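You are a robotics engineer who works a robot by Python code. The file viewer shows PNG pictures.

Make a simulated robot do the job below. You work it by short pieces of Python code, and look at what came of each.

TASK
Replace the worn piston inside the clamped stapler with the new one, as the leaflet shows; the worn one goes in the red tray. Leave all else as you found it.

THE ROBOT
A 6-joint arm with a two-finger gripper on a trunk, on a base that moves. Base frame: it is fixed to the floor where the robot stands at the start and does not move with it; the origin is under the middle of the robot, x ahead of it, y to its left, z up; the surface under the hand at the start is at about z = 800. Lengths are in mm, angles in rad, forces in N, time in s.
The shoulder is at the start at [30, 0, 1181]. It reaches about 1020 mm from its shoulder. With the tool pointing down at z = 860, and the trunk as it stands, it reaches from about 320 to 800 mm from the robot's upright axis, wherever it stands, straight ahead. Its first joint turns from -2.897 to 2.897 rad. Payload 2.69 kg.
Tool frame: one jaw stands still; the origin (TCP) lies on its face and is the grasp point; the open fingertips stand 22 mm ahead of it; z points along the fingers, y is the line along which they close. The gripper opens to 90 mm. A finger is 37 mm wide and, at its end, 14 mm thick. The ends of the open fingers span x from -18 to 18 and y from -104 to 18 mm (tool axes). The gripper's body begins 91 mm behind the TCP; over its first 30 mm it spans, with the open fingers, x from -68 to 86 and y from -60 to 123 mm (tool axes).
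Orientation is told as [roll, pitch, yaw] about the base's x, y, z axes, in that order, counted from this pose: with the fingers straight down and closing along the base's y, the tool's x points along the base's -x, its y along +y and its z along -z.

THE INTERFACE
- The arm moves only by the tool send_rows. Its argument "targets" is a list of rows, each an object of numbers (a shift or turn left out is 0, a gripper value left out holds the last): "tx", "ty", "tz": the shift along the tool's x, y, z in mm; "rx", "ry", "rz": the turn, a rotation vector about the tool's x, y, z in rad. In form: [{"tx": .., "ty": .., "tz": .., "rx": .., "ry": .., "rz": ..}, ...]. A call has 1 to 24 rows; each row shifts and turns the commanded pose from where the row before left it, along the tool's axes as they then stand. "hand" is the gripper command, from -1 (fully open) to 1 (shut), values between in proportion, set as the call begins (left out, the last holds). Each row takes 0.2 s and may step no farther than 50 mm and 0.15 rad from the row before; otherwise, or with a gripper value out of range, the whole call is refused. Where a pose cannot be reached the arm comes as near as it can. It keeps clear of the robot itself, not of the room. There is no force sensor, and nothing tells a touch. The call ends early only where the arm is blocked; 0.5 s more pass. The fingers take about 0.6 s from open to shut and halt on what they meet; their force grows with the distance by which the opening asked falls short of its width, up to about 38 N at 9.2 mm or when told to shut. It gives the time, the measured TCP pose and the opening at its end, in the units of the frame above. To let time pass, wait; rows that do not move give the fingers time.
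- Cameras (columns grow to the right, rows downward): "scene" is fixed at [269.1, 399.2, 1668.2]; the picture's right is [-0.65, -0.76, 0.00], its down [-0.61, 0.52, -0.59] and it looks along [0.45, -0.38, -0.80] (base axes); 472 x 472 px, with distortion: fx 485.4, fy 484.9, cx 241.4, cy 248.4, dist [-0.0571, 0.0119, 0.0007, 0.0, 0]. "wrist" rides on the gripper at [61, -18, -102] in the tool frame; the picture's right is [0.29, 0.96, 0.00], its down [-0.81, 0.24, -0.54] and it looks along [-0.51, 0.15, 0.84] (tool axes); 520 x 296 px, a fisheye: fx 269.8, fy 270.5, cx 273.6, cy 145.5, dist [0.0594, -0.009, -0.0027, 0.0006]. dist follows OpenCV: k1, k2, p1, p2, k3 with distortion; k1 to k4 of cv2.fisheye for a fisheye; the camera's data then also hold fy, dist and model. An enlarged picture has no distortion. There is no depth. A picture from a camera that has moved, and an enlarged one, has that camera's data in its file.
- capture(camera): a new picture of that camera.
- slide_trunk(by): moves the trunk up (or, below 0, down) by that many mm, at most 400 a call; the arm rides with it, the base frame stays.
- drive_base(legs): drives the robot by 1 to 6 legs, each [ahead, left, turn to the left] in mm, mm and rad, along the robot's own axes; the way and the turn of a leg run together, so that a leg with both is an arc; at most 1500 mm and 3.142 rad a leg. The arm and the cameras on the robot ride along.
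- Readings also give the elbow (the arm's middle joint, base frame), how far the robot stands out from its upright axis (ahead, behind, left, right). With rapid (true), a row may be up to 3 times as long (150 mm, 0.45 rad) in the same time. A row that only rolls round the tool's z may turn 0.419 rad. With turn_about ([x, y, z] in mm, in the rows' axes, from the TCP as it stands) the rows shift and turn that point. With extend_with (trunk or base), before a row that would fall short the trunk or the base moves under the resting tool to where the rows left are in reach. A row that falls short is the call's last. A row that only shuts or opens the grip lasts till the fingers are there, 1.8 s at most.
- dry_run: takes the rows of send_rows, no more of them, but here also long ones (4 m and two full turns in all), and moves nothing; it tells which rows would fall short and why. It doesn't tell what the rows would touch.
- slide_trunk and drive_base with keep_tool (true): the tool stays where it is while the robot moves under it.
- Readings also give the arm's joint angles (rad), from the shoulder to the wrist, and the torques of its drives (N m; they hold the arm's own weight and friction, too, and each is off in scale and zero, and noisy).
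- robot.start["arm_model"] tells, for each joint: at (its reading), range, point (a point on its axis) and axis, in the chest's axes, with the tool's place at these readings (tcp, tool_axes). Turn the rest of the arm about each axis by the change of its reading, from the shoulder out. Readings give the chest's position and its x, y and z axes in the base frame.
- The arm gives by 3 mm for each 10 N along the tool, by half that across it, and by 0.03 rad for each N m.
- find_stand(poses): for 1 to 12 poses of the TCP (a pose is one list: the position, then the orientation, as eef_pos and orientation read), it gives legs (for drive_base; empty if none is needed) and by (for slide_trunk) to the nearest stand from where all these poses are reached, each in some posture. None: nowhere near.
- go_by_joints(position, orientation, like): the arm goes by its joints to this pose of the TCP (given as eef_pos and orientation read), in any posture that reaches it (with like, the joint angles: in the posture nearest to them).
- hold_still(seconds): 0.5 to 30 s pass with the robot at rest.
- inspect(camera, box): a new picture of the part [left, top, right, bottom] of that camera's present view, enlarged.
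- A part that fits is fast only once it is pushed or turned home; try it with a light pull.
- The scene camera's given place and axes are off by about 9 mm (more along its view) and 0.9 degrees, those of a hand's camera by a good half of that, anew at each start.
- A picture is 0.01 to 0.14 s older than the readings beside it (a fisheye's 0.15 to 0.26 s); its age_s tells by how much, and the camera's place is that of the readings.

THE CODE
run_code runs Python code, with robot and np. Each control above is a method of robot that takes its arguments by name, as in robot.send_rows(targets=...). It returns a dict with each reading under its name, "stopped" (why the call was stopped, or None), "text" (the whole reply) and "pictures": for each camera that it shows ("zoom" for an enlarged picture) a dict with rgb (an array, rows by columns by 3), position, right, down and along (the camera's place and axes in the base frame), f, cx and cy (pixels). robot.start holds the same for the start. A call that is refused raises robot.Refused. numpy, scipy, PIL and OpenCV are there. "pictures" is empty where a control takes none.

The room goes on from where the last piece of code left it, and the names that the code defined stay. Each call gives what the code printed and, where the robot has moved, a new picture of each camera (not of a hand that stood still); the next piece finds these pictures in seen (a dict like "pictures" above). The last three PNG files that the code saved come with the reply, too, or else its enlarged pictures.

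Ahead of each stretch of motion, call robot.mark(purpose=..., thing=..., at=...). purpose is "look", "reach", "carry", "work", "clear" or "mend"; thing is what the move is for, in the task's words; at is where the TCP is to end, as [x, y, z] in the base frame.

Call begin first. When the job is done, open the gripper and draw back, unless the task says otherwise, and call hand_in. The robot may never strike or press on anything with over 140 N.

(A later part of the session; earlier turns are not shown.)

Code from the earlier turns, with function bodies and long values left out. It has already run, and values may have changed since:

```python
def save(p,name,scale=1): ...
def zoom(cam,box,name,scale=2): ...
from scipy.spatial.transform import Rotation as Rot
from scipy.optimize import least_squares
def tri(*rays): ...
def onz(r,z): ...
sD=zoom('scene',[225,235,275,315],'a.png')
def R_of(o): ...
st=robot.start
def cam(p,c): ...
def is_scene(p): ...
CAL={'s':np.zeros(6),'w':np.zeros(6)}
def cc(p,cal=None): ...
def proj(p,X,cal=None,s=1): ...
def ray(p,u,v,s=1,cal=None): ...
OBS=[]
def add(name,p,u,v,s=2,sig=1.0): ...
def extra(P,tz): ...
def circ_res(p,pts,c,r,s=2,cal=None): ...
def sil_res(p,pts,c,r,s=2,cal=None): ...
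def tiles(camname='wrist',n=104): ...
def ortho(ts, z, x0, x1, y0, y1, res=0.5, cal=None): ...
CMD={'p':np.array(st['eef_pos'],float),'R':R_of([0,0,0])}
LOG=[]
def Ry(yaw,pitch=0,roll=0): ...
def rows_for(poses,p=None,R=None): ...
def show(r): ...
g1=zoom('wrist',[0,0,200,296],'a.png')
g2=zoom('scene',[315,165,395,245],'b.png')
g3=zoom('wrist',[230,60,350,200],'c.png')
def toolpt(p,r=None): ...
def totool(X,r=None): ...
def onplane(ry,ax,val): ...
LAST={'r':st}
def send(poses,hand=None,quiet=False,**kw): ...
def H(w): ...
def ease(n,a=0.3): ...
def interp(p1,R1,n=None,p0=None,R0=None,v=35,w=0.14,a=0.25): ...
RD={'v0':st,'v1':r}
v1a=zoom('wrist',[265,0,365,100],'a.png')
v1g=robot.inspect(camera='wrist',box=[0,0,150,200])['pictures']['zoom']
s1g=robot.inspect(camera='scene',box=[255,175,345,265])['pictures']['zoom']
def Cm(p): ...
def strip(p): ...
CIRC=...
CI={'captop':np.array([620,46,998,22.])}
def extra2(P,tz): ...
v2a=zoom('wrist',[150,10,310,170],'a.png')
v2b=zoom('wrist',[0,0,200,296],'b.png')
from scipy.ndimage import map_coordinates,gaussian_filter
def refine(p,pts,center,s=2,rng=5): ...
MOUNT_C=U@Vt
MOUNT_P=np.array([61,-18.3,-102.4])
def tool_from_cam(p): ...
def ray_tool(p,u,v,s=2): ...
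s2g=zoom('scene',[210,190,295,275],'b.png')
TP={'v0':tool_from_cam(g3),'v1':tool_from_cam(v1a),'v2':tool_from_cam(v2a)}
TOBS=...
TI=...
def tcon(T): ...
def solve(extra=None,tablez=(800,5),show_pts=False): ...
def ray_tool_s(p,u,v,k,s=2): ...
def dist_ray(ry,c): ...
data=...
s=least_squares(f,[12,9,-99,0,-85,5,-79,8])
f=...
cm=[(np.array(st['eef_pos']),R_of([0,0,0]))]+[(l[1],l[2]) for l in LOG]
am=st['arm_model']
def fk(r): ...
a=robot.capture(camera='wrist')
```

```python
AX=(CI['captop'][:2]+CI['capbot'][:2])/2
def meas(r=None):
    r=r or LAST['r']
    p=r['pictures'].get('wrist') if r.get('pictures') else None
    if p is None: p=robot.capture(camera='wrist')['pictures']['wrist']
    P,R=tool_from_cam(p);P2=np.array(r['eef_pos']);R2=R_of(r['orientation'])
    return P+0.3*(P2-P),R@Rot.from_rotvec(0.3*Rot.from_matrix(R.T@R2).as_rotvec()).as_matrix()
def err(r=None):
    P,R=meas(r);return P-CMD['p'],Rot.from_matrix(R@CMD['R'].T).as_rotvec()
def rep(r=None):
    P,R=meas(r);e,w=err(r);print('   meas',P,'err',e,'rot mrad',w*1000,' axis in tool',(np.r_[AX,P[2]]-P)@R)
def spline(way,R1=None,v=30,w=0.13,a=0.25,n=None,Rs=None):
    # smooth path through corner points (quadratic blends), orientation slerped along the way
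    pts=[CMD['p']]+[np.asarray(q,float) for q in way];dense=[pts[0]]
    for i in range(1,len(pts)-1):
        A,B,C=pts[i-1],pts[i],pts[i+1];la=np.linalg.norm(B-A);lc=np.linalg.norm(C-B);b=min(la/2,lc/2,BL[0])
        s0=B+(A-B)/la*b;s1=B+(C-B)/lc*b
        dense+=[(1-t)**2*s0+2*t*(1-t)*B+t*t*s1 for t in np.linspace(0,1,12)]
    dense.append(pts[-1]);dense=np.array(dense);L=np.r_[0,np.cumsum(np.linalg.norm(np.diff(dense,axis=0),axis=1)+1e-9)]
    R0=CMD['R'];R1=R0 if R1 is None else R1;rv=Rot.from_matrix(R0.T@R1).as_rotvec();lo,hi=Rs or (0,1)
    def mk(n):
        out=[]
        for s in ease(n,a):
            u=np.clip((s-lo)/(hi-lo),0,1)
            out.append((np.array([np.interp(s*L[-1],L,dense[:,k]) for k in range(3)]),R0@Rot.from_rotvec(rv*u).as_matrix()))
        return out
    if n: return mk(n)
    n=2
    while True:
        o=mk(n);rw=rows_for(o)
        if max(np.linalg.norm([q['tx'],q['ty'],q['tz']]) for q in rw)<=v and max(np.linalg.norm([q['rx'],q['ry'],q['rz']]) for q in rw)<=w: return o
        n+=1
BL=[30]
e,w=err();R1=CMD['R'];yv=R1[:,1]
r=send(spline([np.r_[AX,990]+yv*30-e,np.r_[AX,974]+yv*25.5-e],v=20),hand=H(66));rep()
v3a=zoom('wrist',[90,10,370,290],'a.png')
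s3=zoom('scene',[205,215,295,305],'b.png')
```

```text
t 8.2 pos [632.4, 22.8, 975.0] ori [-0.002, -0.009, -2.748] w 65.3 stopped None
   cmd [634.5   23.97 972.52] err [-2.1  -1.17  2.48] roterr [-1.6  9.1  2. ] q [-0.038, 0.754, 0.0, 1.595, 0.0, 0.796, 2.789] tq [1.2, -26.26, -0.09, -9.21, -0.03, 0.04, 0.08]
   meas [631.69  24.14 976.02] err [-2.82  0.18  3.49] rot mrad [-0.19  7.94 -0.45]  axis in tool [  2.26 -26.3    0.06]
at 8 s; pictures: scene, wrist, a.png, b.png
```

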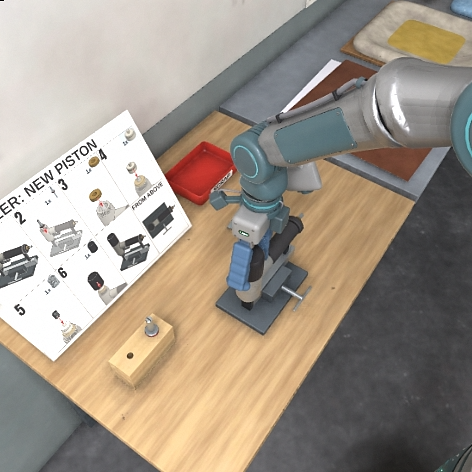

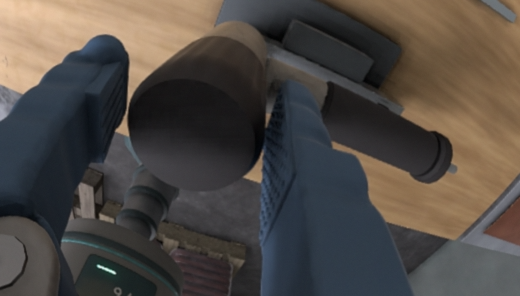

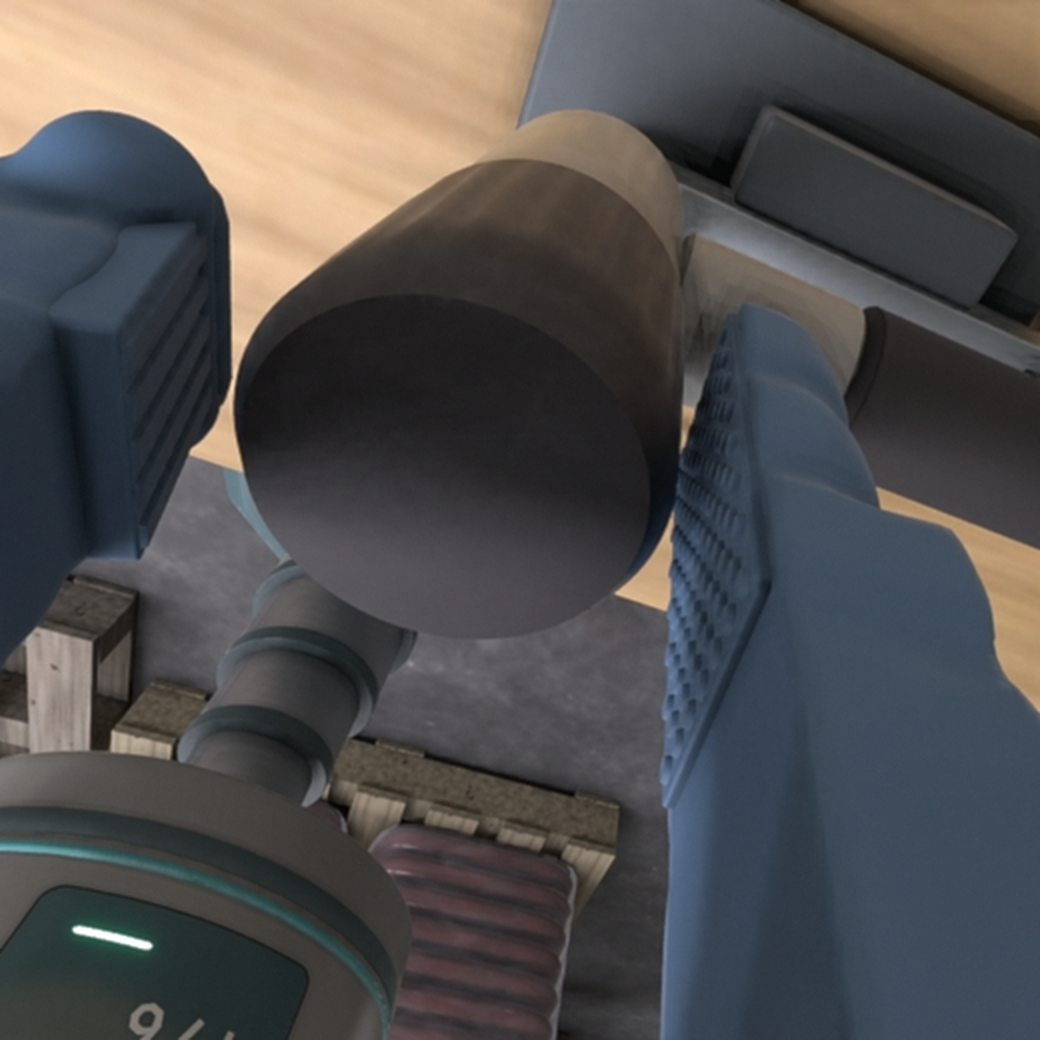

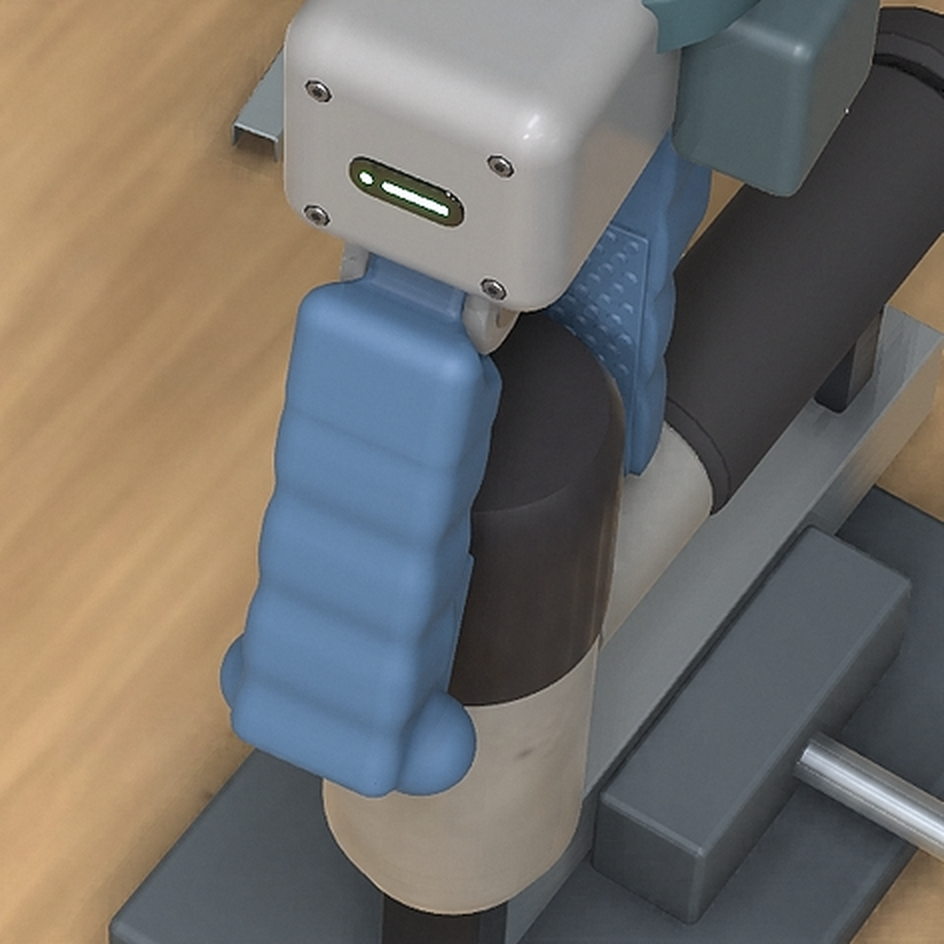

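```python
def fitcirc(p,pts,z=None,r=None,x0=None,s=2):
    x0=np.array(x0 if x0 is not None else [*AX,997,22.],float)
    def full(x):
        c=x0.copy();c[:2]=x[:2]
        if z is None and r is None: c[2:]=x[2:]
        elif z is None: c[2]=x[2];c[3]=r
        elif r is None: c[2]=z;c[3]=x[2]
        else: c[2]=z;c[3]=r
        return c
    xi=list(x0[:2])+([x0[2]] if z is None else [])+([x0[3]] if r is None else [])
    sol=least_squares(lambda x:circ_res(p,pts,full(x)[:3],full(x)[3],s),xi,loss='soft_l1',f_scale=0.1)
    return full(sol.x),sol.fun
def w2t(p,X):
    P,R=tool_from_cam(p);return (np.asarray(X)-P)@R
pts=refine(v3a,[(420,296),(330,312),(260,365),(245,450),(280,545),(370,615),(480,638),(580,612),(650,500),(610,390),(520,320)],np.array([445,465]),rng=3)
c,res=fitcirc(v3a,pts,r=21.92);print(c,res,w2t(v3a,c[:3]))
c,res=fitcirc(v3a,pts,z=997.2);print(c,res,w2t(v3a,c[:3]))
pts2=refine(v3a,[(490,162),(530,160),(590,177),(640,215),(672,265)],np.array([520,330]),rng=3)
c,res=fitcirc(v3a,pts2,z=944.6,r=25.03);print(c,res,w2t(v3a,c[:3]))
```

```text
[620.71  49.42 994.67  21.92] [-0.03 -0.03 -0.    0.05 -0.    0.01 -0.02 -0.02  0.02  0.05 -0.02] [ -0.6  -26.96 -18.12]
[622.53  49.69 997.2   21.17] [-0.03 -0.03 -0.    0.05 -0.    0.01 -0.02 -0.02  0.02  0.05 -0.02] [  1.17 -26.53 -20.67]
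[621.58  49.12 944.6   25.03] [ 0.03  0.04 -0.05 -0.26  0.28] [  0.43 -26.19  31.94]
at 8 s; pictures: none, as the robot has not moved
```

```python
RD['v3']=LAST['r']
def key(p): return tuple(np.round(p['position'],1))
VP={}   # per view: prior tool pose, correction
def regview(p,r):
    P,R=tool_from_cam(p);P2=np.array(r['eef_pos']);R2=R_of(r['orientation'])
    VP[key(p)]=dict(P=(P+P2)/2,R=R@Rot.from_rotvec(0.45*Rot.from_matrix(R.T@R2).as_rotvec()).as_matrix(),d=np.zeros(6))
for p,k in((g3,'v0'),(v1a,'v1'),(v2a,'v2'),(v3a,'v3')): regview(p,RD[k])
VK={'v0':key(g3),'v1':key(v1a),'v2':key(v2a),'v3':key(v3a)}
def vpose(k,cal=None):
    v=VP[k];d=v['d'] if cal is None or k not in cal else cal[k]
    return v['P']+d[3:],Rot.from_rotvec(d[:3]).as_matrix()@v['R']
_cache={}
def cc(p,cal=None):
    cal=cal or CAL
    if is_scene(p): 
        kk=('s',cal['s'].tobytes())
        if kk not in _cache:
            if len(_cache)>3000:_cache.clear()
            _cache[kk]=cam(p,cal['s'])
        return _cache[kk]
    k=key(p)
    if k not in VP: regview(p,LAST['r'])
    kk=(k,cal['w'].tobytes(),(cal[k] if k in cal else VP[k]['d']).tobytes())
    if kk not in _cache:
        if len(_cache)>3000:_cache.clear()
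        P,R=vpose(k,cal);c=cal['w'];_cache[kk]=(P+R@(MOUNT_P+MOUNT_C@c[3:]),R@MOUNT_C@Rot.from_rotvec(c[:3]).as_matrix())
    return _cache[kk]
def w2t(p,X):
    cc(p);P,R=vpose(key(p));return (np.asarray(X)-P)@R
def ray_tool(p,u,v,s=2):
    o,d=ray(p,u,v,s);P,R=vpose(key(p));return (o-P)@R,d@R
CIRC.append(('captop',strip(v3a),pts,0.06));CIRC.append(('capbot',strip(v3a),pts2[:3],0.1))
TOBS+=[('padF',strip(s3),'v3',(631,474),1.5),('tipF',strip(s3),'v3',(645,472),2),('padBF',strip(s3),'v3',(648,236),1.5)]
def solve(extra=None,tablez=(800,3),show_pts=False):
    names=sorted({o[0] for o in OBS if sum(q[0]==o[0] for q in OBS)>1});obs=[o for o in OBS if o[0] in names]
    X0=np.array([tri(*[ray(o[1],*o[2]) for o in obs if o[0]==n])[0] for n in names])
    cn=sorted({c[0] for c in CIRC});nc=len(cn);tn=sorted(TI);nt=len(tn)
    vk=sorted({key(o[1]) for o in obs+CIRC if not is_scene(o[1])}|{VK[t[2]] for t in TOBS});nv=len(vk)
    i1=13+4*nc;i2=i1+3*nt;i3=i2+6*nv
    def un(x):
        cal={'s':x[:6],'w':x[6:12]};cal.update(zip(vk,x[i2:i3].reshape(-1,6)))
        return cal,dict(zip(cn,x[13:i1].reshape(-1,4))),dict(zip(tn,x[i1:i2].reshape(-1,3))),dict(zip(names,x[i3:].reshape(-1,3)))
    def tp(k,q,cal):
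        P,R=vpose(VK[k],cal);return P+R@q
    def f(x):
        cal,Cc,T,P=un(x)
        r=[(proj(p,P[n],cal)-uv)/sg for n,p,uv,sg in obs]
        r+=[circ_res(p,pts,Cc[n][:3],Cc[n][3],cal=cal)/sg for n,p,pts,sg in CIRC]
        r+=[(proj(p,tp(k,T[n],cal),cal,s=2)-uv)/2/sg for n,p,k,uv,sg in TOBS]
        r.append(tcon(T));r.append((Cc['captop']-Cc['capbot'])[:2]/0.15)
        r.append((x[i2:i3].reshape(-1,6)/np.array([.001,.001,.001,.5,.5,.5])).ravel())
        r.append(x[:3]/0.012);r.append(x[3:6]/np.array([7,7,12]));r.append(x[6:9]/0.007);r.append(x[9:12]/np.array([3.5,3.5,7]))
        r.append([(x[12]-tablez[0])/tablez[1]])
        if extra: r.append(extra(P,x[12]))
        return np.concatenate(r)
    s=least_squares(f,np.r_[CAL['s'],CAL['w'],800,np.concatenate([CI[n] for n in cn]),np.concatenate([TI[n] for n in tn]),np.concatenate([VP[k]['d'] for k in vk]),X0.ravel()],x_scale='jac',loss='soft_l1',f_scale=2,max_nfev=40)
    x=s.x;cal,Cc,T,P=un(x);CAL.update(s=cal['s'],w=cal['w']);CI.update(Cc);TI.update(T)
    for k in vk: VP[k]['d']=cal[k].copy();print(k,cal[k][:3]*1000,cal[k][3:])
    sd=np.sqrt(np.diag(np.linalg.pinv(s.jac.T@s.jac)))
    print('scene',x[:3]*57.3,x[3:6],'wrist',x[6:9]*57.3,x[9:12],'+-',sd[6:9]*57.3,sd[9:12],'table',x[12],sd[12],'cost',s.cost);print(Cc,sd[13:i1]);print(T)
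    print('cam in tool',MOUNT_P+MOUNT_C@x[9:12])
    if show_pts:
        print([(n,k,(proj(p,tp(k,T[n],None),s=2)-uv).round(0).tolist()) for n,p,k,uv,sg in TOBS])
        for n in names: print(n,P[n],[ (proj(p,P[n])-uv).round(1).tolist() for m,p,uv,sg in obs if m==n])
    return P
PT=solve(extra2,show_pts=True)
print(w2t(v3a,CI['captop'][:3]),w2t(v3a,CI['capbot'][:3]))
```

```text
(np.float64(480.4), np.float64(-77.8), np.float64(1188.7)) [-0.24  0.45  0.03] [-0.32 -0.09 -0.06]
(np.float64(574.0), np.float64(67.8), np.float64(1178.4)) [ 0.02 -0.48 -0.11] [ 0.35  0.15 -0.15]
(np.float64(681.6), np.float64(64.8), np.float64(1078.5)) [ 0.13 -0.06 -0.26] [1.1  0.33 0.98]
(np.float64(686.5), np.float64(61.0), np.float64(1148.8)) [0.02 0.4  0.29] [-1.02 -0.38 -0.6 ]
scene [ 0.74  0.74 -1.14] [ 10.82   3.01 -13.75] wrist [-0.21  0.56  0.01] [0.63 3.17 9.52] +- [0.09 0.16 0.25] [0.61 0.59 1.27] table 800.5423345421415 1.9154827240629178 cost 90.21223538111744
{'capbot': array([623.42,  50.49, 944.77,  25.45]), 'captop': array([623.33,  50.53, 997.58,  22.33])} [0.55 0.46 1.17 0.2  0.55 0.45 1.09 0.14]
{'padB': array([ 14.66,   2.18, -44.  ]), 'padBF': array([-14.66,   1.72, -43.67]), 'padF': array([-15.17,   1.67,  23.29]), 'padN': array([15.21,  1.85, 23.37]), 'tipF': array([-17.57,   2.74,  22.03]), 'tipN': array([17.67,  2.81, 22.02])}
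cam in tool [ 53.75 -15.45 -96.06]
[('padN', 'v1', [-9.0, -2.0]), ('padF', 'v2', [3.0, 5.0]), ('padN', 'v0', [-2.0, 0.0]), ('tipN', 'v1', [-8.0, -4.0]), ('tipN', 'v0', [-4.0, -0.0]), ('tipN', 'v0', [-2.0, 4.0]), ('padBF', 'v2', [2.0, -1.0]), ('padB', 'v0', [-5.0, -2.0]), ('tipF', 'v2', [4.0, 3.0]), ('padF', 'v1', [-6.0, -2.0]), ('padF', 'v0', [-3.0, -1.0]), ('padF', 'v3', [-3.0, -2.0]), ('tipF', 'v3', [-2.0, -4.0]), ('padBF', 'v3', [-0.0, -5.0])]
L1 [912.68  49.55 884.83] [[0.0, -0.1], [-0.0, -0.1]]
L2 [889.14  43.65 844.29] [[0.0, 0.1], [0.0, 0.1]]
L3 [871.36 112.72 843.85] [[0.1, 0.2], [0.1, 0.2]]
L4 [876.85  15.15 809.74] [[-0.2, -0.6], [-0.4, -0.8]]
T1 [571.61 -79.09 828.16] [[0.5, -0.4], [-0.5, 0.4], [0.1, -0.6]]
T2 [552.08 -11.96 828.17] [[-1.5, 0.0], [-0.3, -0.2], [0.0, -0.9], [0.9, 0.6]]
blk1 [657.36 206.48 865.26] [[0.4, 0.0], [0.1, 0.5]]
blk2 [704.45 220.1  865.27] [[-0.3, -0.4], [0.2, -0.8]]
blk3 [624.14 321.51 865.23] [[-0.0, -0.1], [0.2, 0.2]]
blk4 [671.75 335.83 865.33] [[-0.3, 0.3], [-0.7, -0.4]]
blkb1 [657.4  206.27 800.52] [[-0.6, 0.3], [0.7, -0.1]]
blkb3 [624.23 321.75 800.33] [[1.2, -1.0], [0.9, -0.2]]
hole [656.47 300.13 865.24] [[0.2, -0.0], [0.2, 0.3]]
knot1 [ 548.69 -128.95  800.53] [[-0.4, 0.3], [0.5, 0.4], [0.3, -0.1]]
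knot3 [ 575.96 -137.    800.54] [[0.1, 0.2], [0.2, -0.2]]
lab1 [ 945.2  -172.03  829.07] [[-0.0, -0.2], [0.2, -0.3]]
lab2 [920.66 -84.68 829.07] [[0.3, 1.0], [-0.5, 0.0], [0.7, 0.6]]
lab3 [922.22 -85.69 807.63] [[0.1, -0.1], [-0.1, -0.0], [0.1, -0.2]]
lab4 [ 946.97 -172.59  807.11] [[0.0, -0.0], [0.0, -0.0]]
leaf1 [877.13   5.42 802.73] [[-0.5, 0.4], [-0.2, -0.4], [-0.3, 0.5]]
nip [ 679.09 -143.86  913.99] [[-1.2, -0.8], [-0.2, -0.8], [-0.3, 0.3]]
pap [ 649.83 -510.75  805.65] [[-0.4, -0.2], [-0.3, 0.3]]
plate1 [ 606.82 -108.38  811.95] [[-0.4, -0.6], [1.2, 0.6], [-1.4, 0.7]]
plate2 [558.93  61.58 812.13] [[-0.1, 1.3], [-0.7, 0.3]]
ptop [672.94 242.27 910.78] [[-0.0, -0.1], [0.0, -0.1]]
strip [814.56 -58.22 804.33] [[1.4, 0.6], [-1.0, 1.1], [-0.6, -0.8]]
[  1.   -28.18 -20.8 ] [  1.47 -27.96  32.01]
at 8 s; pictures: none, as the robot has not moved
```

```python
AX=(CI['captop'][:2]+CI['capbot'][:2])/2
R1=CMD['R'];p1=CMD['p']+R1@np.array([1.2,-2.6,0])
r=send([(p1,R1)]*5,hand=1);rep()
v4a=zoom('wrist',[90,10,370,290],'a.png')
```

```text
t 9.2 pos [631.9, 26.4, 975.1] ori [0.004, 0.002, -2.747] w 49.2 stopped None
   cmd [634.62  26.83 972.52] err [-2.72 -0.43  2.58] roterr [-2.9 -3.4  3. ] q [-0.044, 0.749, 0.0, 1.607, -0.002, 0.778, 2.794] tq [2.24, -25.75, -0.02, -10.17, -0.19, -0.56, -0.01]
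   meas [632.32  26.47 974.37] err [-2.3  -0.35  1.84] rot mrad [-0.99 -3.2   0.64]  axis in tool [  0.92 -25.63  -0.05]
at 9 s; pictures: scene, wrist, a.png
```

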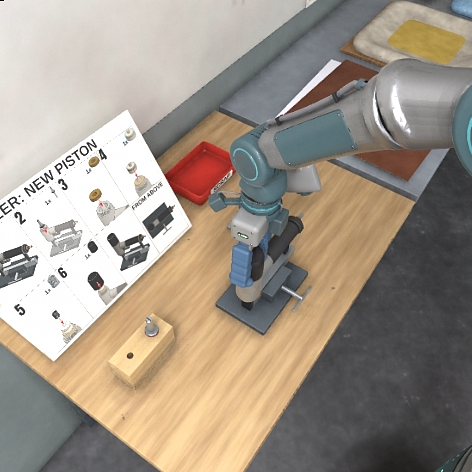

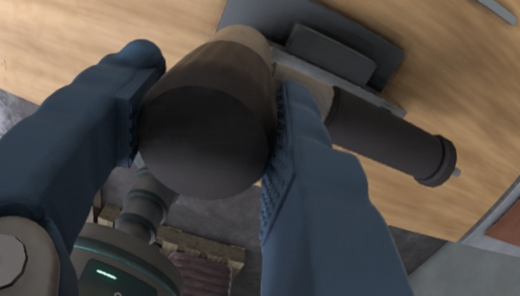

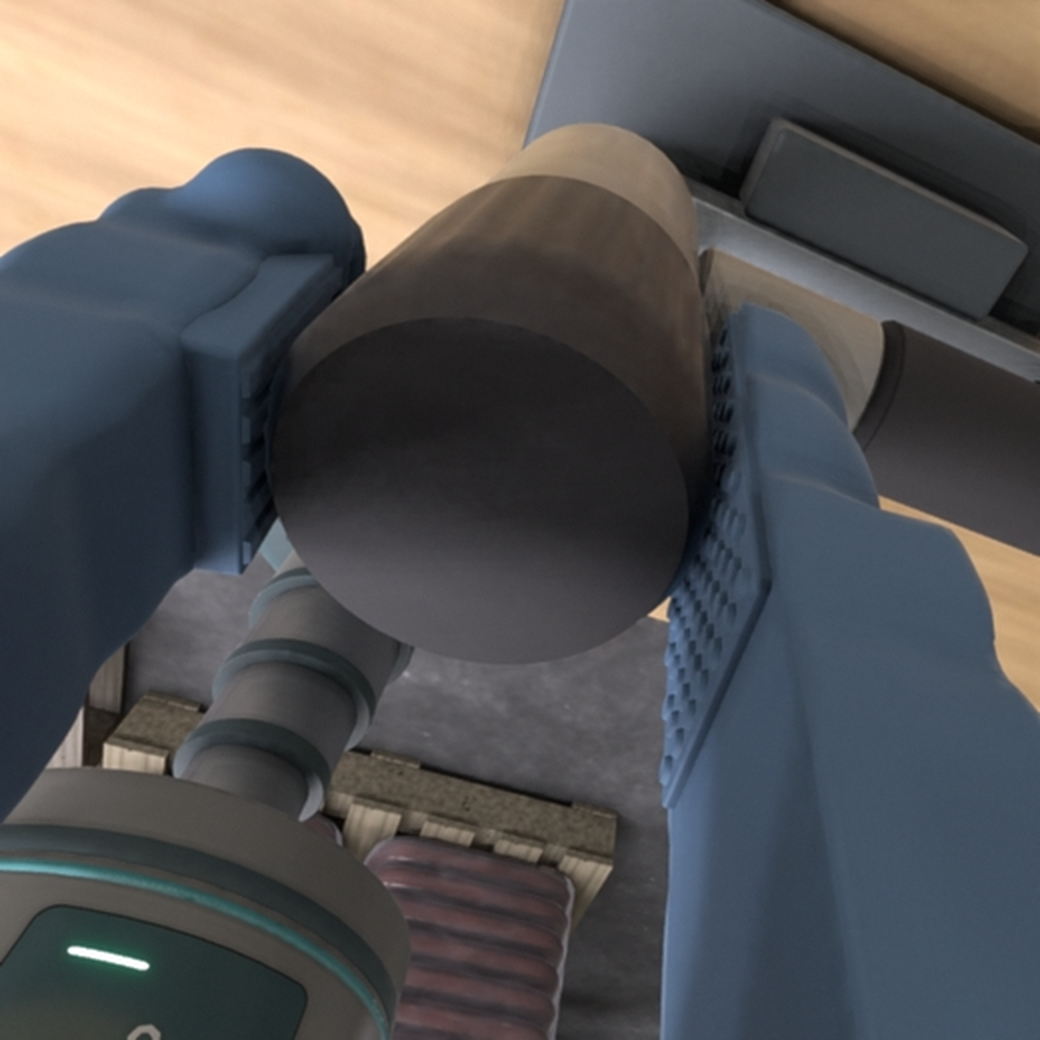

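```python
pts=refine(v4a,[(450,318),(360,335),(295,385),(273,470),(310,568),(400,640),(510,663),(620,635),(688,520),(650,412),(560,342)],np.array([480,490]),rng=3)
c,res=fitcirc(v4a,pts,r=CI['captop'][3]);print(c,res,w2t(v4a,c[:3]))
pts2=refine(v4a,[(510,178),(550,176),(610,192),(660,232),(690,280)],np.array([540,345]),rng=3)
c2,res=fitcirc(v4a,pts2,z=c[2]-52.8,r=CI['capbot'][3]);print(c2,res,w2t(v4a,c2[:3]))
GC=np.array([0.5,-25.3,0])
def screw(dyaw,dz,n,a=0.15,gc=None):
    gc=GC if gc is None else gc
    c=CMD['p']+CMD['R']@gc;out=[]
    for s in ease(n,a):
        R=Rot.from_rotvec([0,0,dyaw*s]).as_matrix()@CMD['R'];out.append((c+np.array([0,0,dz*s])-R@gc,R))
    return out
robot.mark(purpose='work',thing='stapler cap',at=[623,76,976])
r=send(screw(2.75,1.5,22));rep()
v5a=zoom('wrist',[90,10,370,290],'a.png')
s5=zoom('scene',[205,215,295,305],'b.png')
```

```text
[623.91  48.78 998.24  22.33] [ 0.   -0.01 -0.07  0.22 -0.09  0.06 -0.02 -0.03  0.04 -0.03  0.02] [  0.94 -23.74 -23.72]
[623.95  48.72 945.44  25.45] [-0.04  0.02  0.04  0.01 -0.03] [  0.83 -23.8   29.08]
t 14.0 pos [622.4, 74.2, 974.8] ori [0.002, 0.001, -0.002] w 49.2 stopped None
   cmd [625.93  75.7  974.02] err [-3.53 -1.5   0.78] roterr [ 2.  1. -2.] q [-0.122, 0.742, 0.0, 1.618, 0.003, 0.782, 0.122] tq [-1.65, -25.85, 0.17, -10.44, 0.67, -0.4, 0.06]
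   meas [624.85  73.79 975.91] err [-1.08 -1.92  1.89] rot mrad [ 1.76  0.82 -3.62]  axis in tool [  1.39 -23.28  -0.04]
at 14 s; pictures: scene, wrist, a.png, b.png
```

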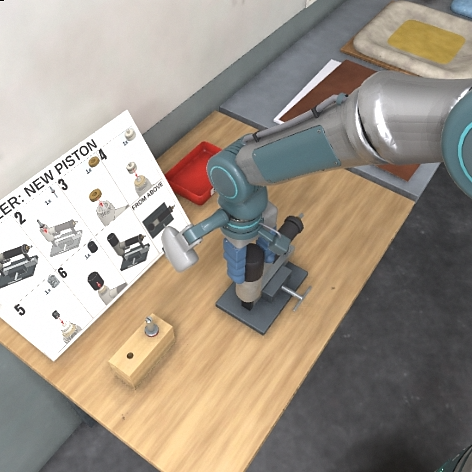

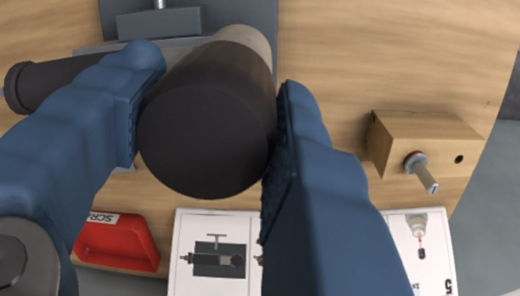

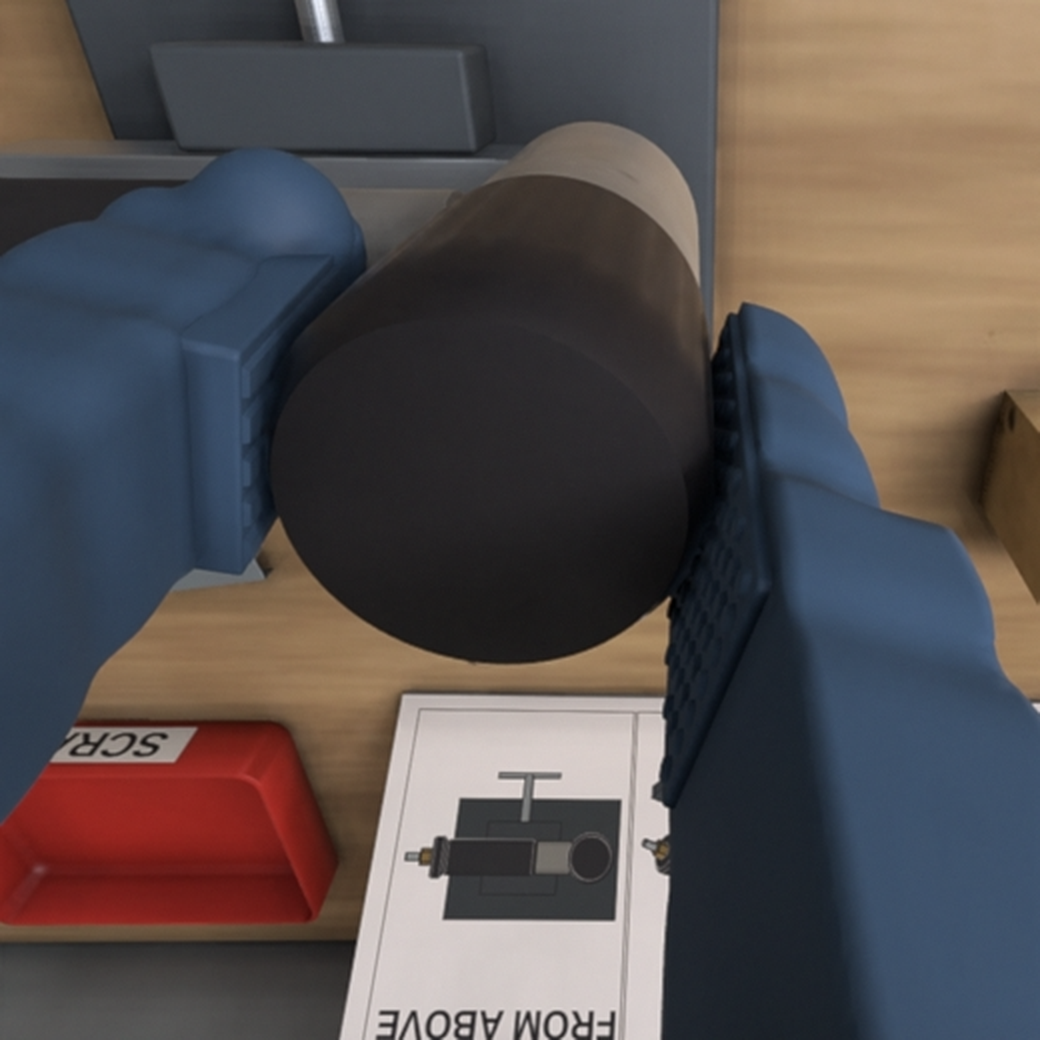

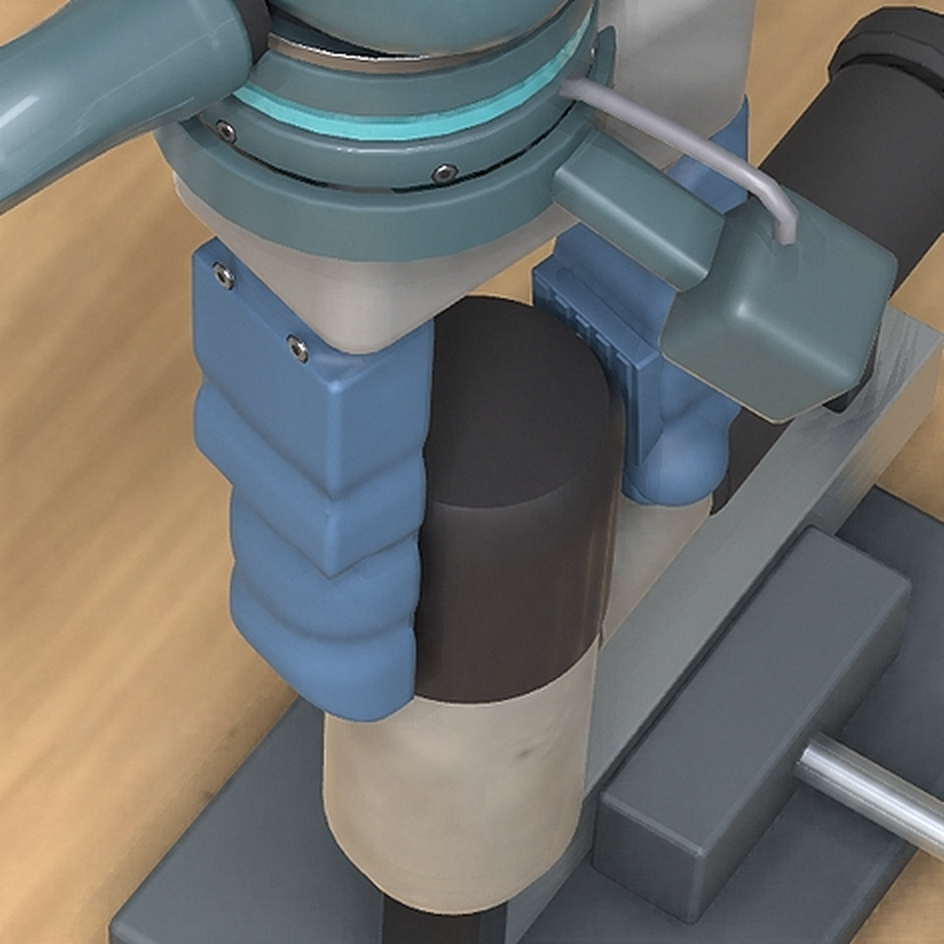

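```python
def rim_z(p=None,z0=945,rng=6):
    # height of the cap's lower rim from the scene camera
    p=p or robot.inspect(camera='scene',box=[225,235,275,315])['pictures']['zoom']
    g=gaussian_filter(p['rgb'].astype(float).mean(2),0.8);o,_=cc(p);a0=np.arctan2(o[1]-AX0[1],o[0]-AX0[0]);zs=np.arange(z0-rng,z0+rng,.05);out=[]
    for a in a0+np.linspace(-.5,.5,11):
        X=np.c_[np.tile(AX0+25.45*np.array([np.cos(a),np.sin(a)]),(len(zs),1)),zs];uv=proj(p,X)
        pr=map_coordinates(g,[uv[:,1],uv[:,0]],order=3);out.append(zs[np.argmin(np.gradient(pr))])
    return np.round(out,2)
AX0=AX.copy()
print(rim_z(sD),rim_z(s3),rim_z(s5),rim_z(),sep='\n')
CIRC.append(('captopG',strip(v4a),pts,0.06));CIRC.pop()
v5b=robot.inspect(camera='wrist',box=[350,95,490,215])['pictures']['zoom'];RD['v5']=LAST['r'];regview(v5b,LAST['r'])
v5c=robot.inspect(camera='wrist',box=[60,190,260,296])['pictures']['zoom']
GC=np.array([0.9,-23.9,0])
ps=screw(2.8,3.0,22);ps=[(p+np.array([0.2,-2,0])*min(1,(i+1)/5),R) for i,(p,R) in enumerate(ps)]
robot.mark(purpose='work',thing='stapler cap',at=[616,27,978])
r=send(ps);rep();print(r['text'])
print(rim_z())
s6=zoom('scene',[205,215,295,305],'a.png')
save(v5b,'b.png',2);save(v5c,'c.png',2)
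```

```text
[944.8  944.75 944.65 944.7  944.7  944.8  944.7  944.7  944.7  944.75 944.85]
[942.65 950.95 939.   944.4  947.7  946.2  944.95 944.85 944.85 944.95 944.9 ]
[947.15 939.9  945.55 945.6  945.7  945.7  945.7  945.6  945.75 945.75 945.9 ]
[944.95 939.7  945.55 945.65 945.55 945.6  945.55 945.55 945.7  945.7  945.65]
t 18.8 pos [614.3, 27.0, 976.1] ori [0.006, 0.002, 2.8] w 49.2 stopped None
   cmd [616.37  27.59 977.02] err [-2.07 -0.59 -0.92] roterr [-6.3  0.1 -0. ] q [-0.049, 0.709, 0.0, 1.677, -0.007, 0.75, -2.745] tq [0.6, -29.61, -0.07, -10.63, -0.1, 0.64, 0.0]
   meas [613.96  27.43 976.66] err [-2.41 -0.16 -0.37] rot mrad [-4.72  1.23 -0.4 ]  axis in tool [  1.13 -24.9   -0.12]
time: 18.8
eef_pos: [614.3, 27.0, 976.1]
orientation: [0.006, 0.002, 2.8]
gripper_width: 49.2
joint angles: [-0.049, 0.709, 0.0, 1.677, -0.007, 0.75, -2.745]
joint torques: [0.6, -29.61, -0.07, -10.63, -0.1, 0.64, 0.0]
elbow: [326.5, 15.0, 1462.3]
joints allow a turn about the tool's z of: [5.76, -0.175]
trunk travel left (down, up): [-250.0, 290.0]
robot x, y, heading: [1.5, -0.7, 0.003]
stands out: [703.0, 270.0, 270.0, 270.0]
chest position: [6.3, 0.5, 1180.3]
chest axes: [[1.0, 0.0, -0.0047], [0.0, 1.0, -0.0001], [0.0047, 0.0001, 1.0]]
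[946.4  946.2  946.2  946.15 946.1  946.05 946.   945.95 946.2  946.2  946.3 ]
at 19 s; pictures: scene, wrist, a.png, b.png, c.png
```

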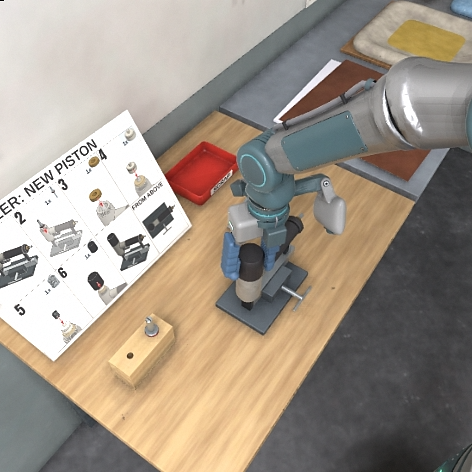

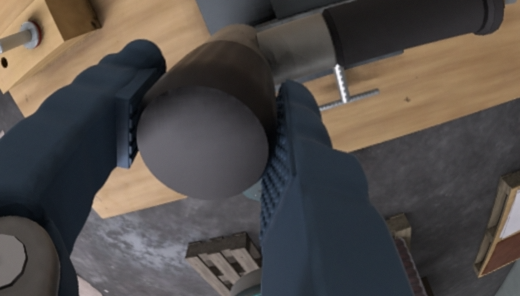

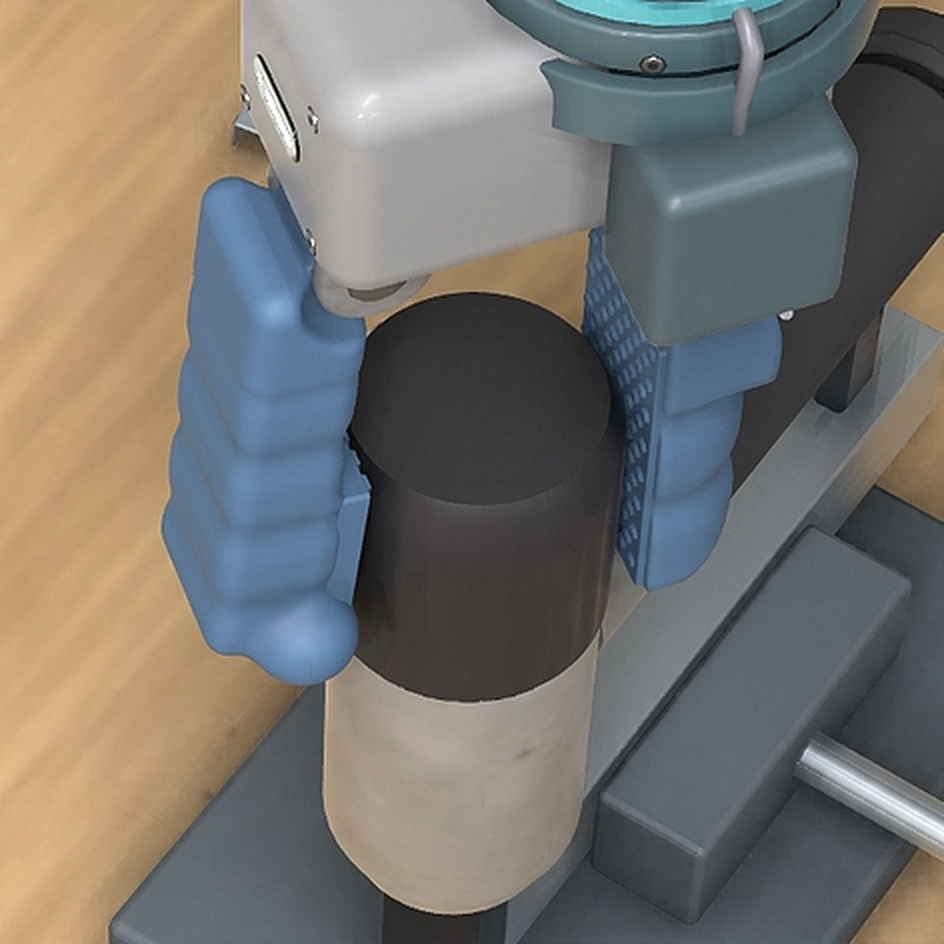

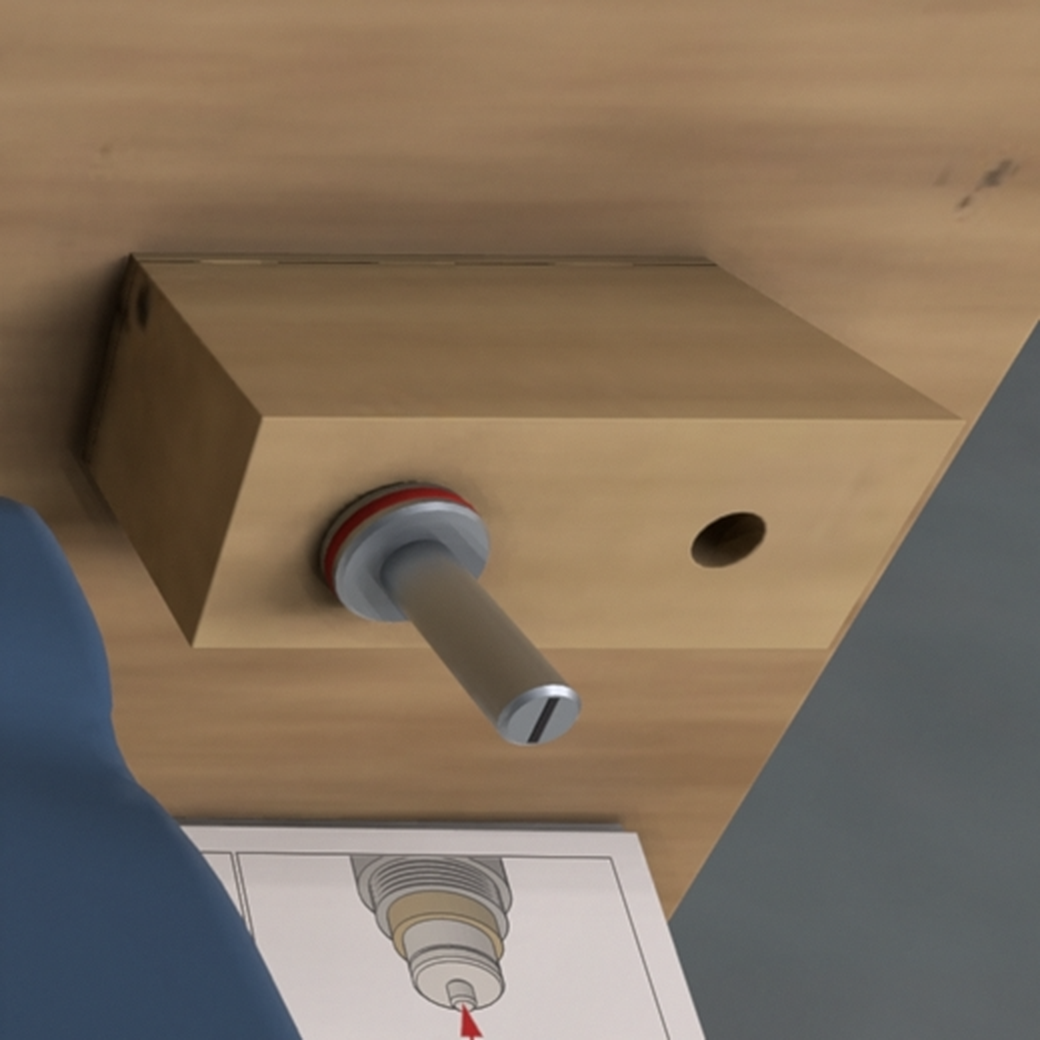

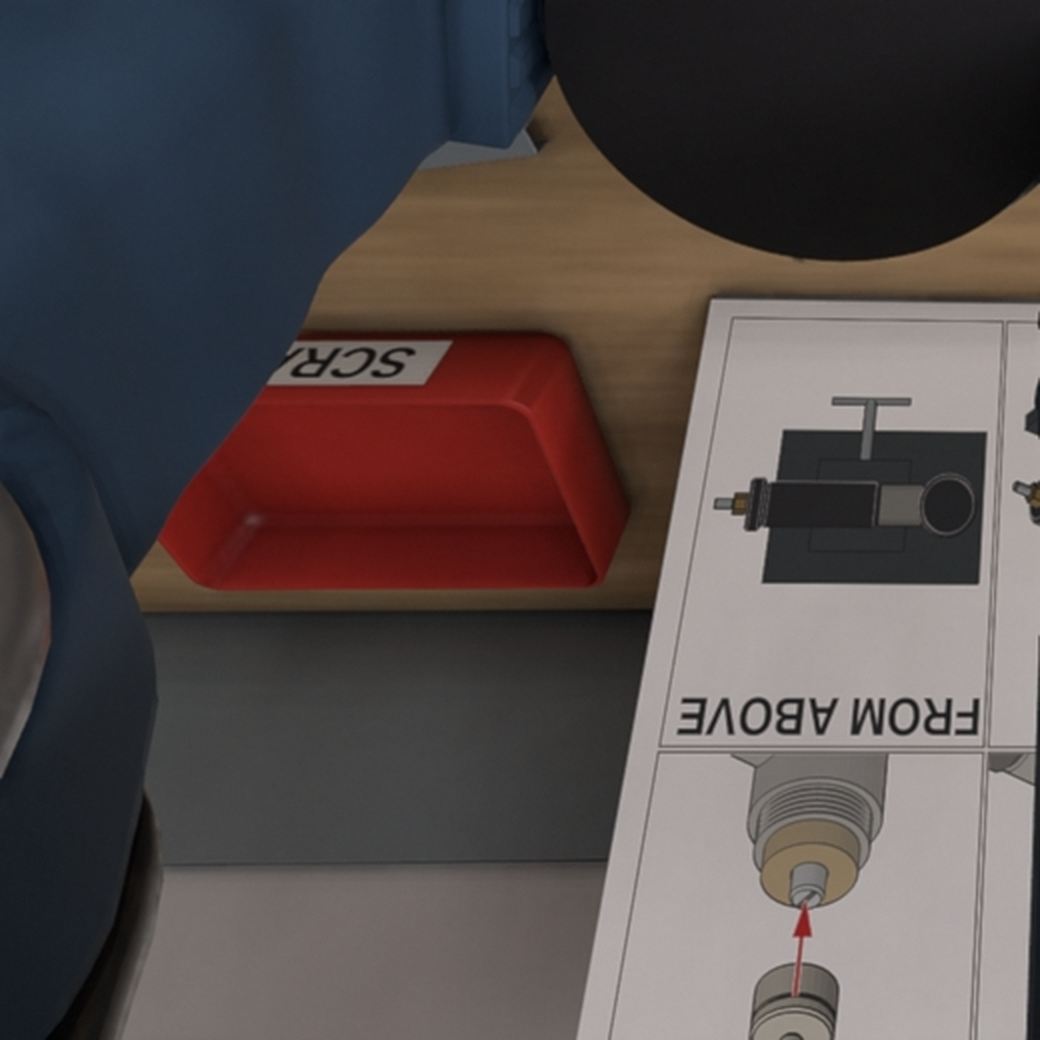

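```python
def send_about(rows,about,hand=None,quiet=False):
    a=dict(targets=rows,turn_about=[float(x) for x in about])
    if hand is not None:a['hand']=float(hand)
    r=robot.send_rows(**a);about=np.array(about,float)
    p,R=CMD['p'],CMD['R'];c=p+R@about
    for q in rows:
        c=c+R@np.array([q.get(k,0) for k in('tx','ty','tz')]);R=R@Rot.from_rotvec([q.get(k,0) for k in('rx','ry','rz')]).as_matrix()
    CMD['p']=c-R@about;CMD['R']=R;LAST['r']=r
    LOG.append(({k:v for k,v in r.items() if k!='pictures'},CMD['p'].copy(),CMD['R'].copy()))
    if r['stopped']: print('STOPPED',r['text'])
    if not quiet: show(r)
    return r
def rolls(dyaw,n,a=0.15): return [dict(rz=float(-dyaw*d)) for d in np.diff(np.r_[0,ease(n,a)])]
def rewind(dyaw,dz=0,gap=5,n=17):
    return [dict(tz=-dz/2,ty=0.5),dict(tz=-dz/2,ty=gap*.4-.5),dict(ty=gap*.6)]+rolls(dyaw,n)+[dict(ty=-gap*.6),dict(ty=-gap*.4)]
rows=rewind(-5.55,-2.0);print(max(abs(q.get('rz',0)) for q in rows))
print(robot.dry_run(targets=rows,turn_about=[0.9,-28.9,0])['text'])
robot.mark(purpose='reach',thing='stapler cap',at=[632,27,976])
try:
    r=send_about(rows,[0.9,-28.9,0],hand=H(63));rep();print(rim_z())
except robot.Refused as ex: print('refused',ex)
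```

```text
0.3819838056680167
every row is in reach
refused row 5 steps farther than a row can; nothing moved
at 19 s; pictures: scene, wrist
```

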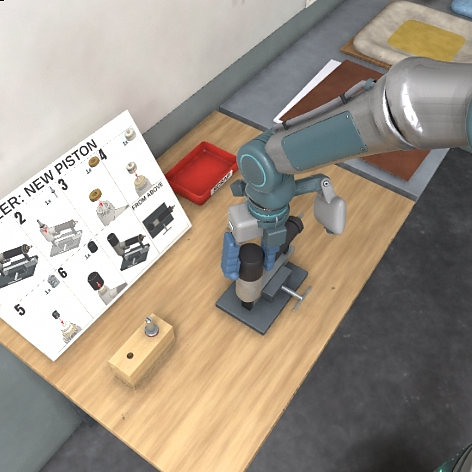

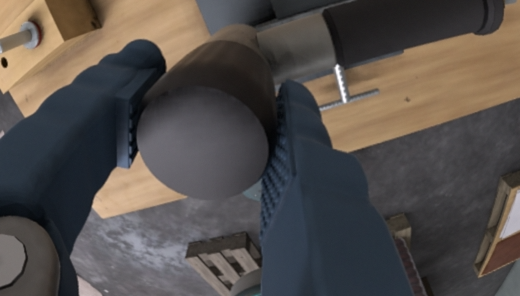

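```python
def rolls(dyaw,n=None,ramp=True):
    n=n or int(np.ceil(abs(dyaw)/0.148))+1
    v=np.ones(n);v[0]=v[-1]=0.5;v*=-dyaw/v.sum();return [dict(rz=float(x)) for x in v]
def rewind(dyaw,dz=0,gap=5):
    return [dict(tz=-dz/2,ty=0.5),dict(tz=-dz/2,ty=gap*.4-.5),dict(ty=gap*.6)]+rolls(dyaw)+[dict(ty=-gap*.6),dict(ty=-gap*.4)]
def send_about_all(rows,about,hand=None):
    k=int(np.ceil(len(rows)/24));m=int(np.ceil(len(rows)/k))
    for i in range(0,len(rows),m):
        r=send_about(rows[i:i+m],about,hand,quiet=True)
        if r['stopped']:break
    show(r);return r
robot.mark(purpose='reach',thing='stapler cap',at=[632,27,976])
r=send_about_all(rewind(-5.55,-2.0),[0.9,-28.9,0],hand=H(63));rep();print(rim_z())
```

```text
t 28.2 pos [631.2, 26.8, 976.5] ori [0.0, -0.007, -2.749] w 63.3 stopped None
   cmd [633.52  27.37 975.02] err [-2.32 -0.57  1.48] roterr [-2.7  6.5  1. ] q [-0.044, 0.747, 0.0, 1.602, -0.002, 0.794, 2.796] tq [-0.11, -26.65, -0.18, -8.2, 0.12, 0.55, 0.1]
   meas [631.37  27.54 976.89] err [-2.15  0.17  1.86] rot mrad [-1.04  5.27 -1.  ]  axis in tool [  1.36 -24.28   0.02]
[950.95 948.7  939.   947.   947.55 946.05 946.   945.95 946.2  946.2  946.3 ]
at 28 s; pictures: scene, wrist, 129_zoom.png
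```

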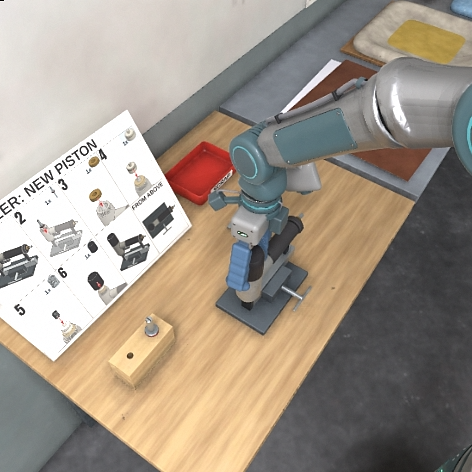

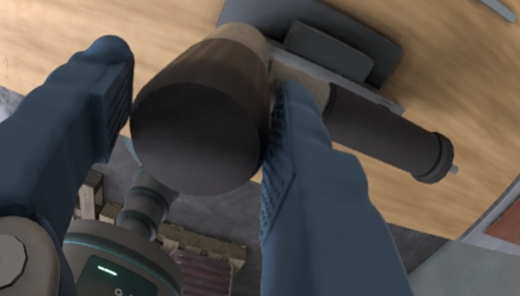

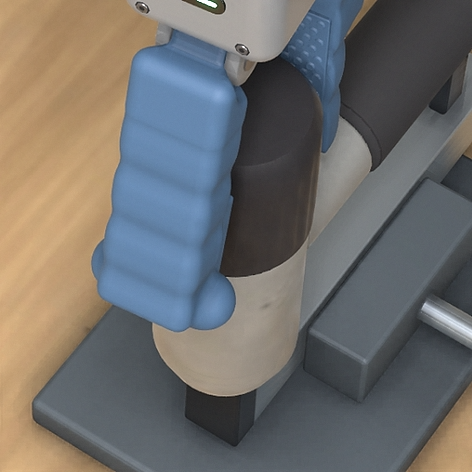

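```python
robot.mark(purpose='work',thing='stapler cap',at=[623,74,979])
r=send([(CMD['p'].copy(),CMD['R'].copy())],hand=1)
ps=screw(2.75,0.7,21,a=0.1);ps=[(p+np.array([0,0,2.0])*min(1,(i+1)/3),R) for i,(p,R) in enumerate(ps)]
r=send(ps);rep();print(rim_z(rng=4,z0=948))
```

```text
t 29.5 pos [632.0, 27.4, 977.1] ori [0.002, -0.005, -2.749] w 48.3 stopped None
   cmd [633.52  27.37 975.02] err [-1.52  0.03  2.08] roterr [-3.8  3.9  1. ] q [-0.045, 0.745, 0.0, 1.604, -0.005, 0.792, 2.801] tq [-0.05, -25.66, -0.03, -9.58, 0.21, -0.14, 0.18]
t 34.0 pos [625.0, 73.2, 978.3] ori [0.002, -0.003, 0.001] w 48.3 stopped None
   cmd [626.13  73.7  977.72] err [-1.13 -0.5   0.58] roterr [ 2. -3.  1.] q [-0.124, 0.733, 0.0, 1.623, 0.0, 0.777, 0.124] tq [-1.93, -27.37, -0.02, -8.78, 1.2, 0.44, 0.07]
   meas [624.52  73.36 978.39] err [-1.6  -0.35  0.67] rot mrad [ 2.2  -4.24 -0.96]  axis in tool [  1.13 -22.85  -0.06]
[950.5  944.65 946.2  946.   946.05 946.05 945.9  945.95 946.25 946.25 946.5 ]
at 34 s; pictures: scene, wrist, 135_zoom.png
```

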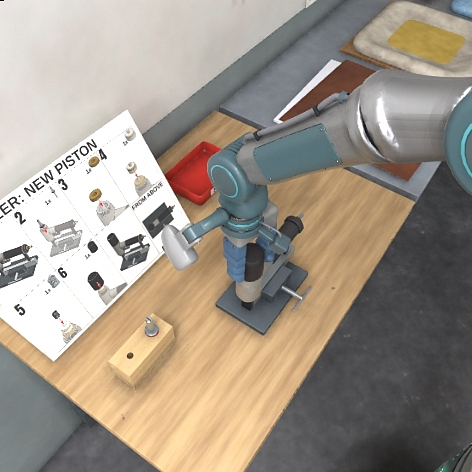

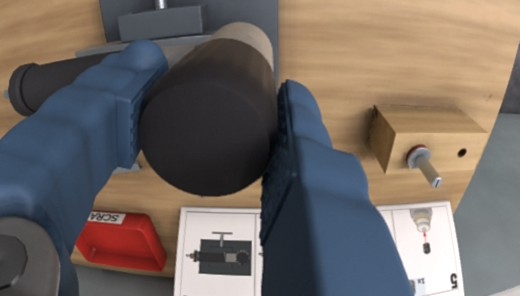

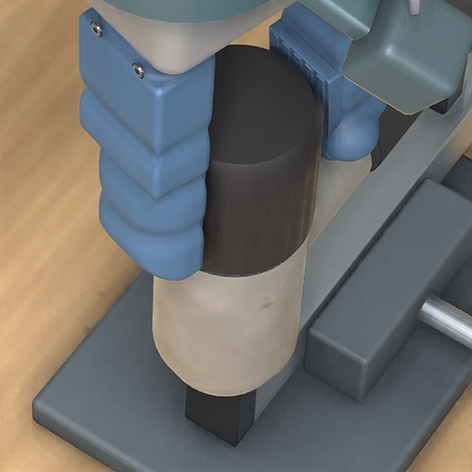

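```python
def edge_z(p,r,z0,rng=5,angs=np.linspace(-.2,.5,8),sign=1):
    g=gaussian_filter(p['rgb'].astype(float).mean(2),0.8);o,_=cc(p);a0=np.arctan2(o[1]-AX0[1],o[0]-AX0[0]);zs=np.arange(z0-rng,z0+rng,.05);out=[]
    for a in a0+angs:
        X=np.c_[np.tile(AX0+r*np.array([np.cos(a),np.sin(a)]),(len(zs),1)),zs];uv=proj(p,X)
        pr=map_coordinates(g,[uv[:,1],uv[:,0]],order=3);out.append(zs[np.argmin(sign*np.gradient(pr))])
    return np.round(out,2)
s7=zoom('scene',[225,235,275,315],'a.png')
for p in (sD,s5,s6,s7): print(edge_z(p,22.33,999))
zoom('scene',[232,262,268,292],'b.png');
```

```text
[998.4  998.45 998.45 998.25 998.45 998.45 998.3  998.55]
[999.35 999.35 999.35 999.35 999.35 999.3  999.45 999.3 ]
[1000.3  1000.15 1000.2  1000.1  1000.3  1000.25 1000.15 1000.25]
[1000.95 1000.95 1001.   1001.   1000.9  1000.95 1001.   1000.9 ]
at 34 s; pictures: a.png, b.png
```

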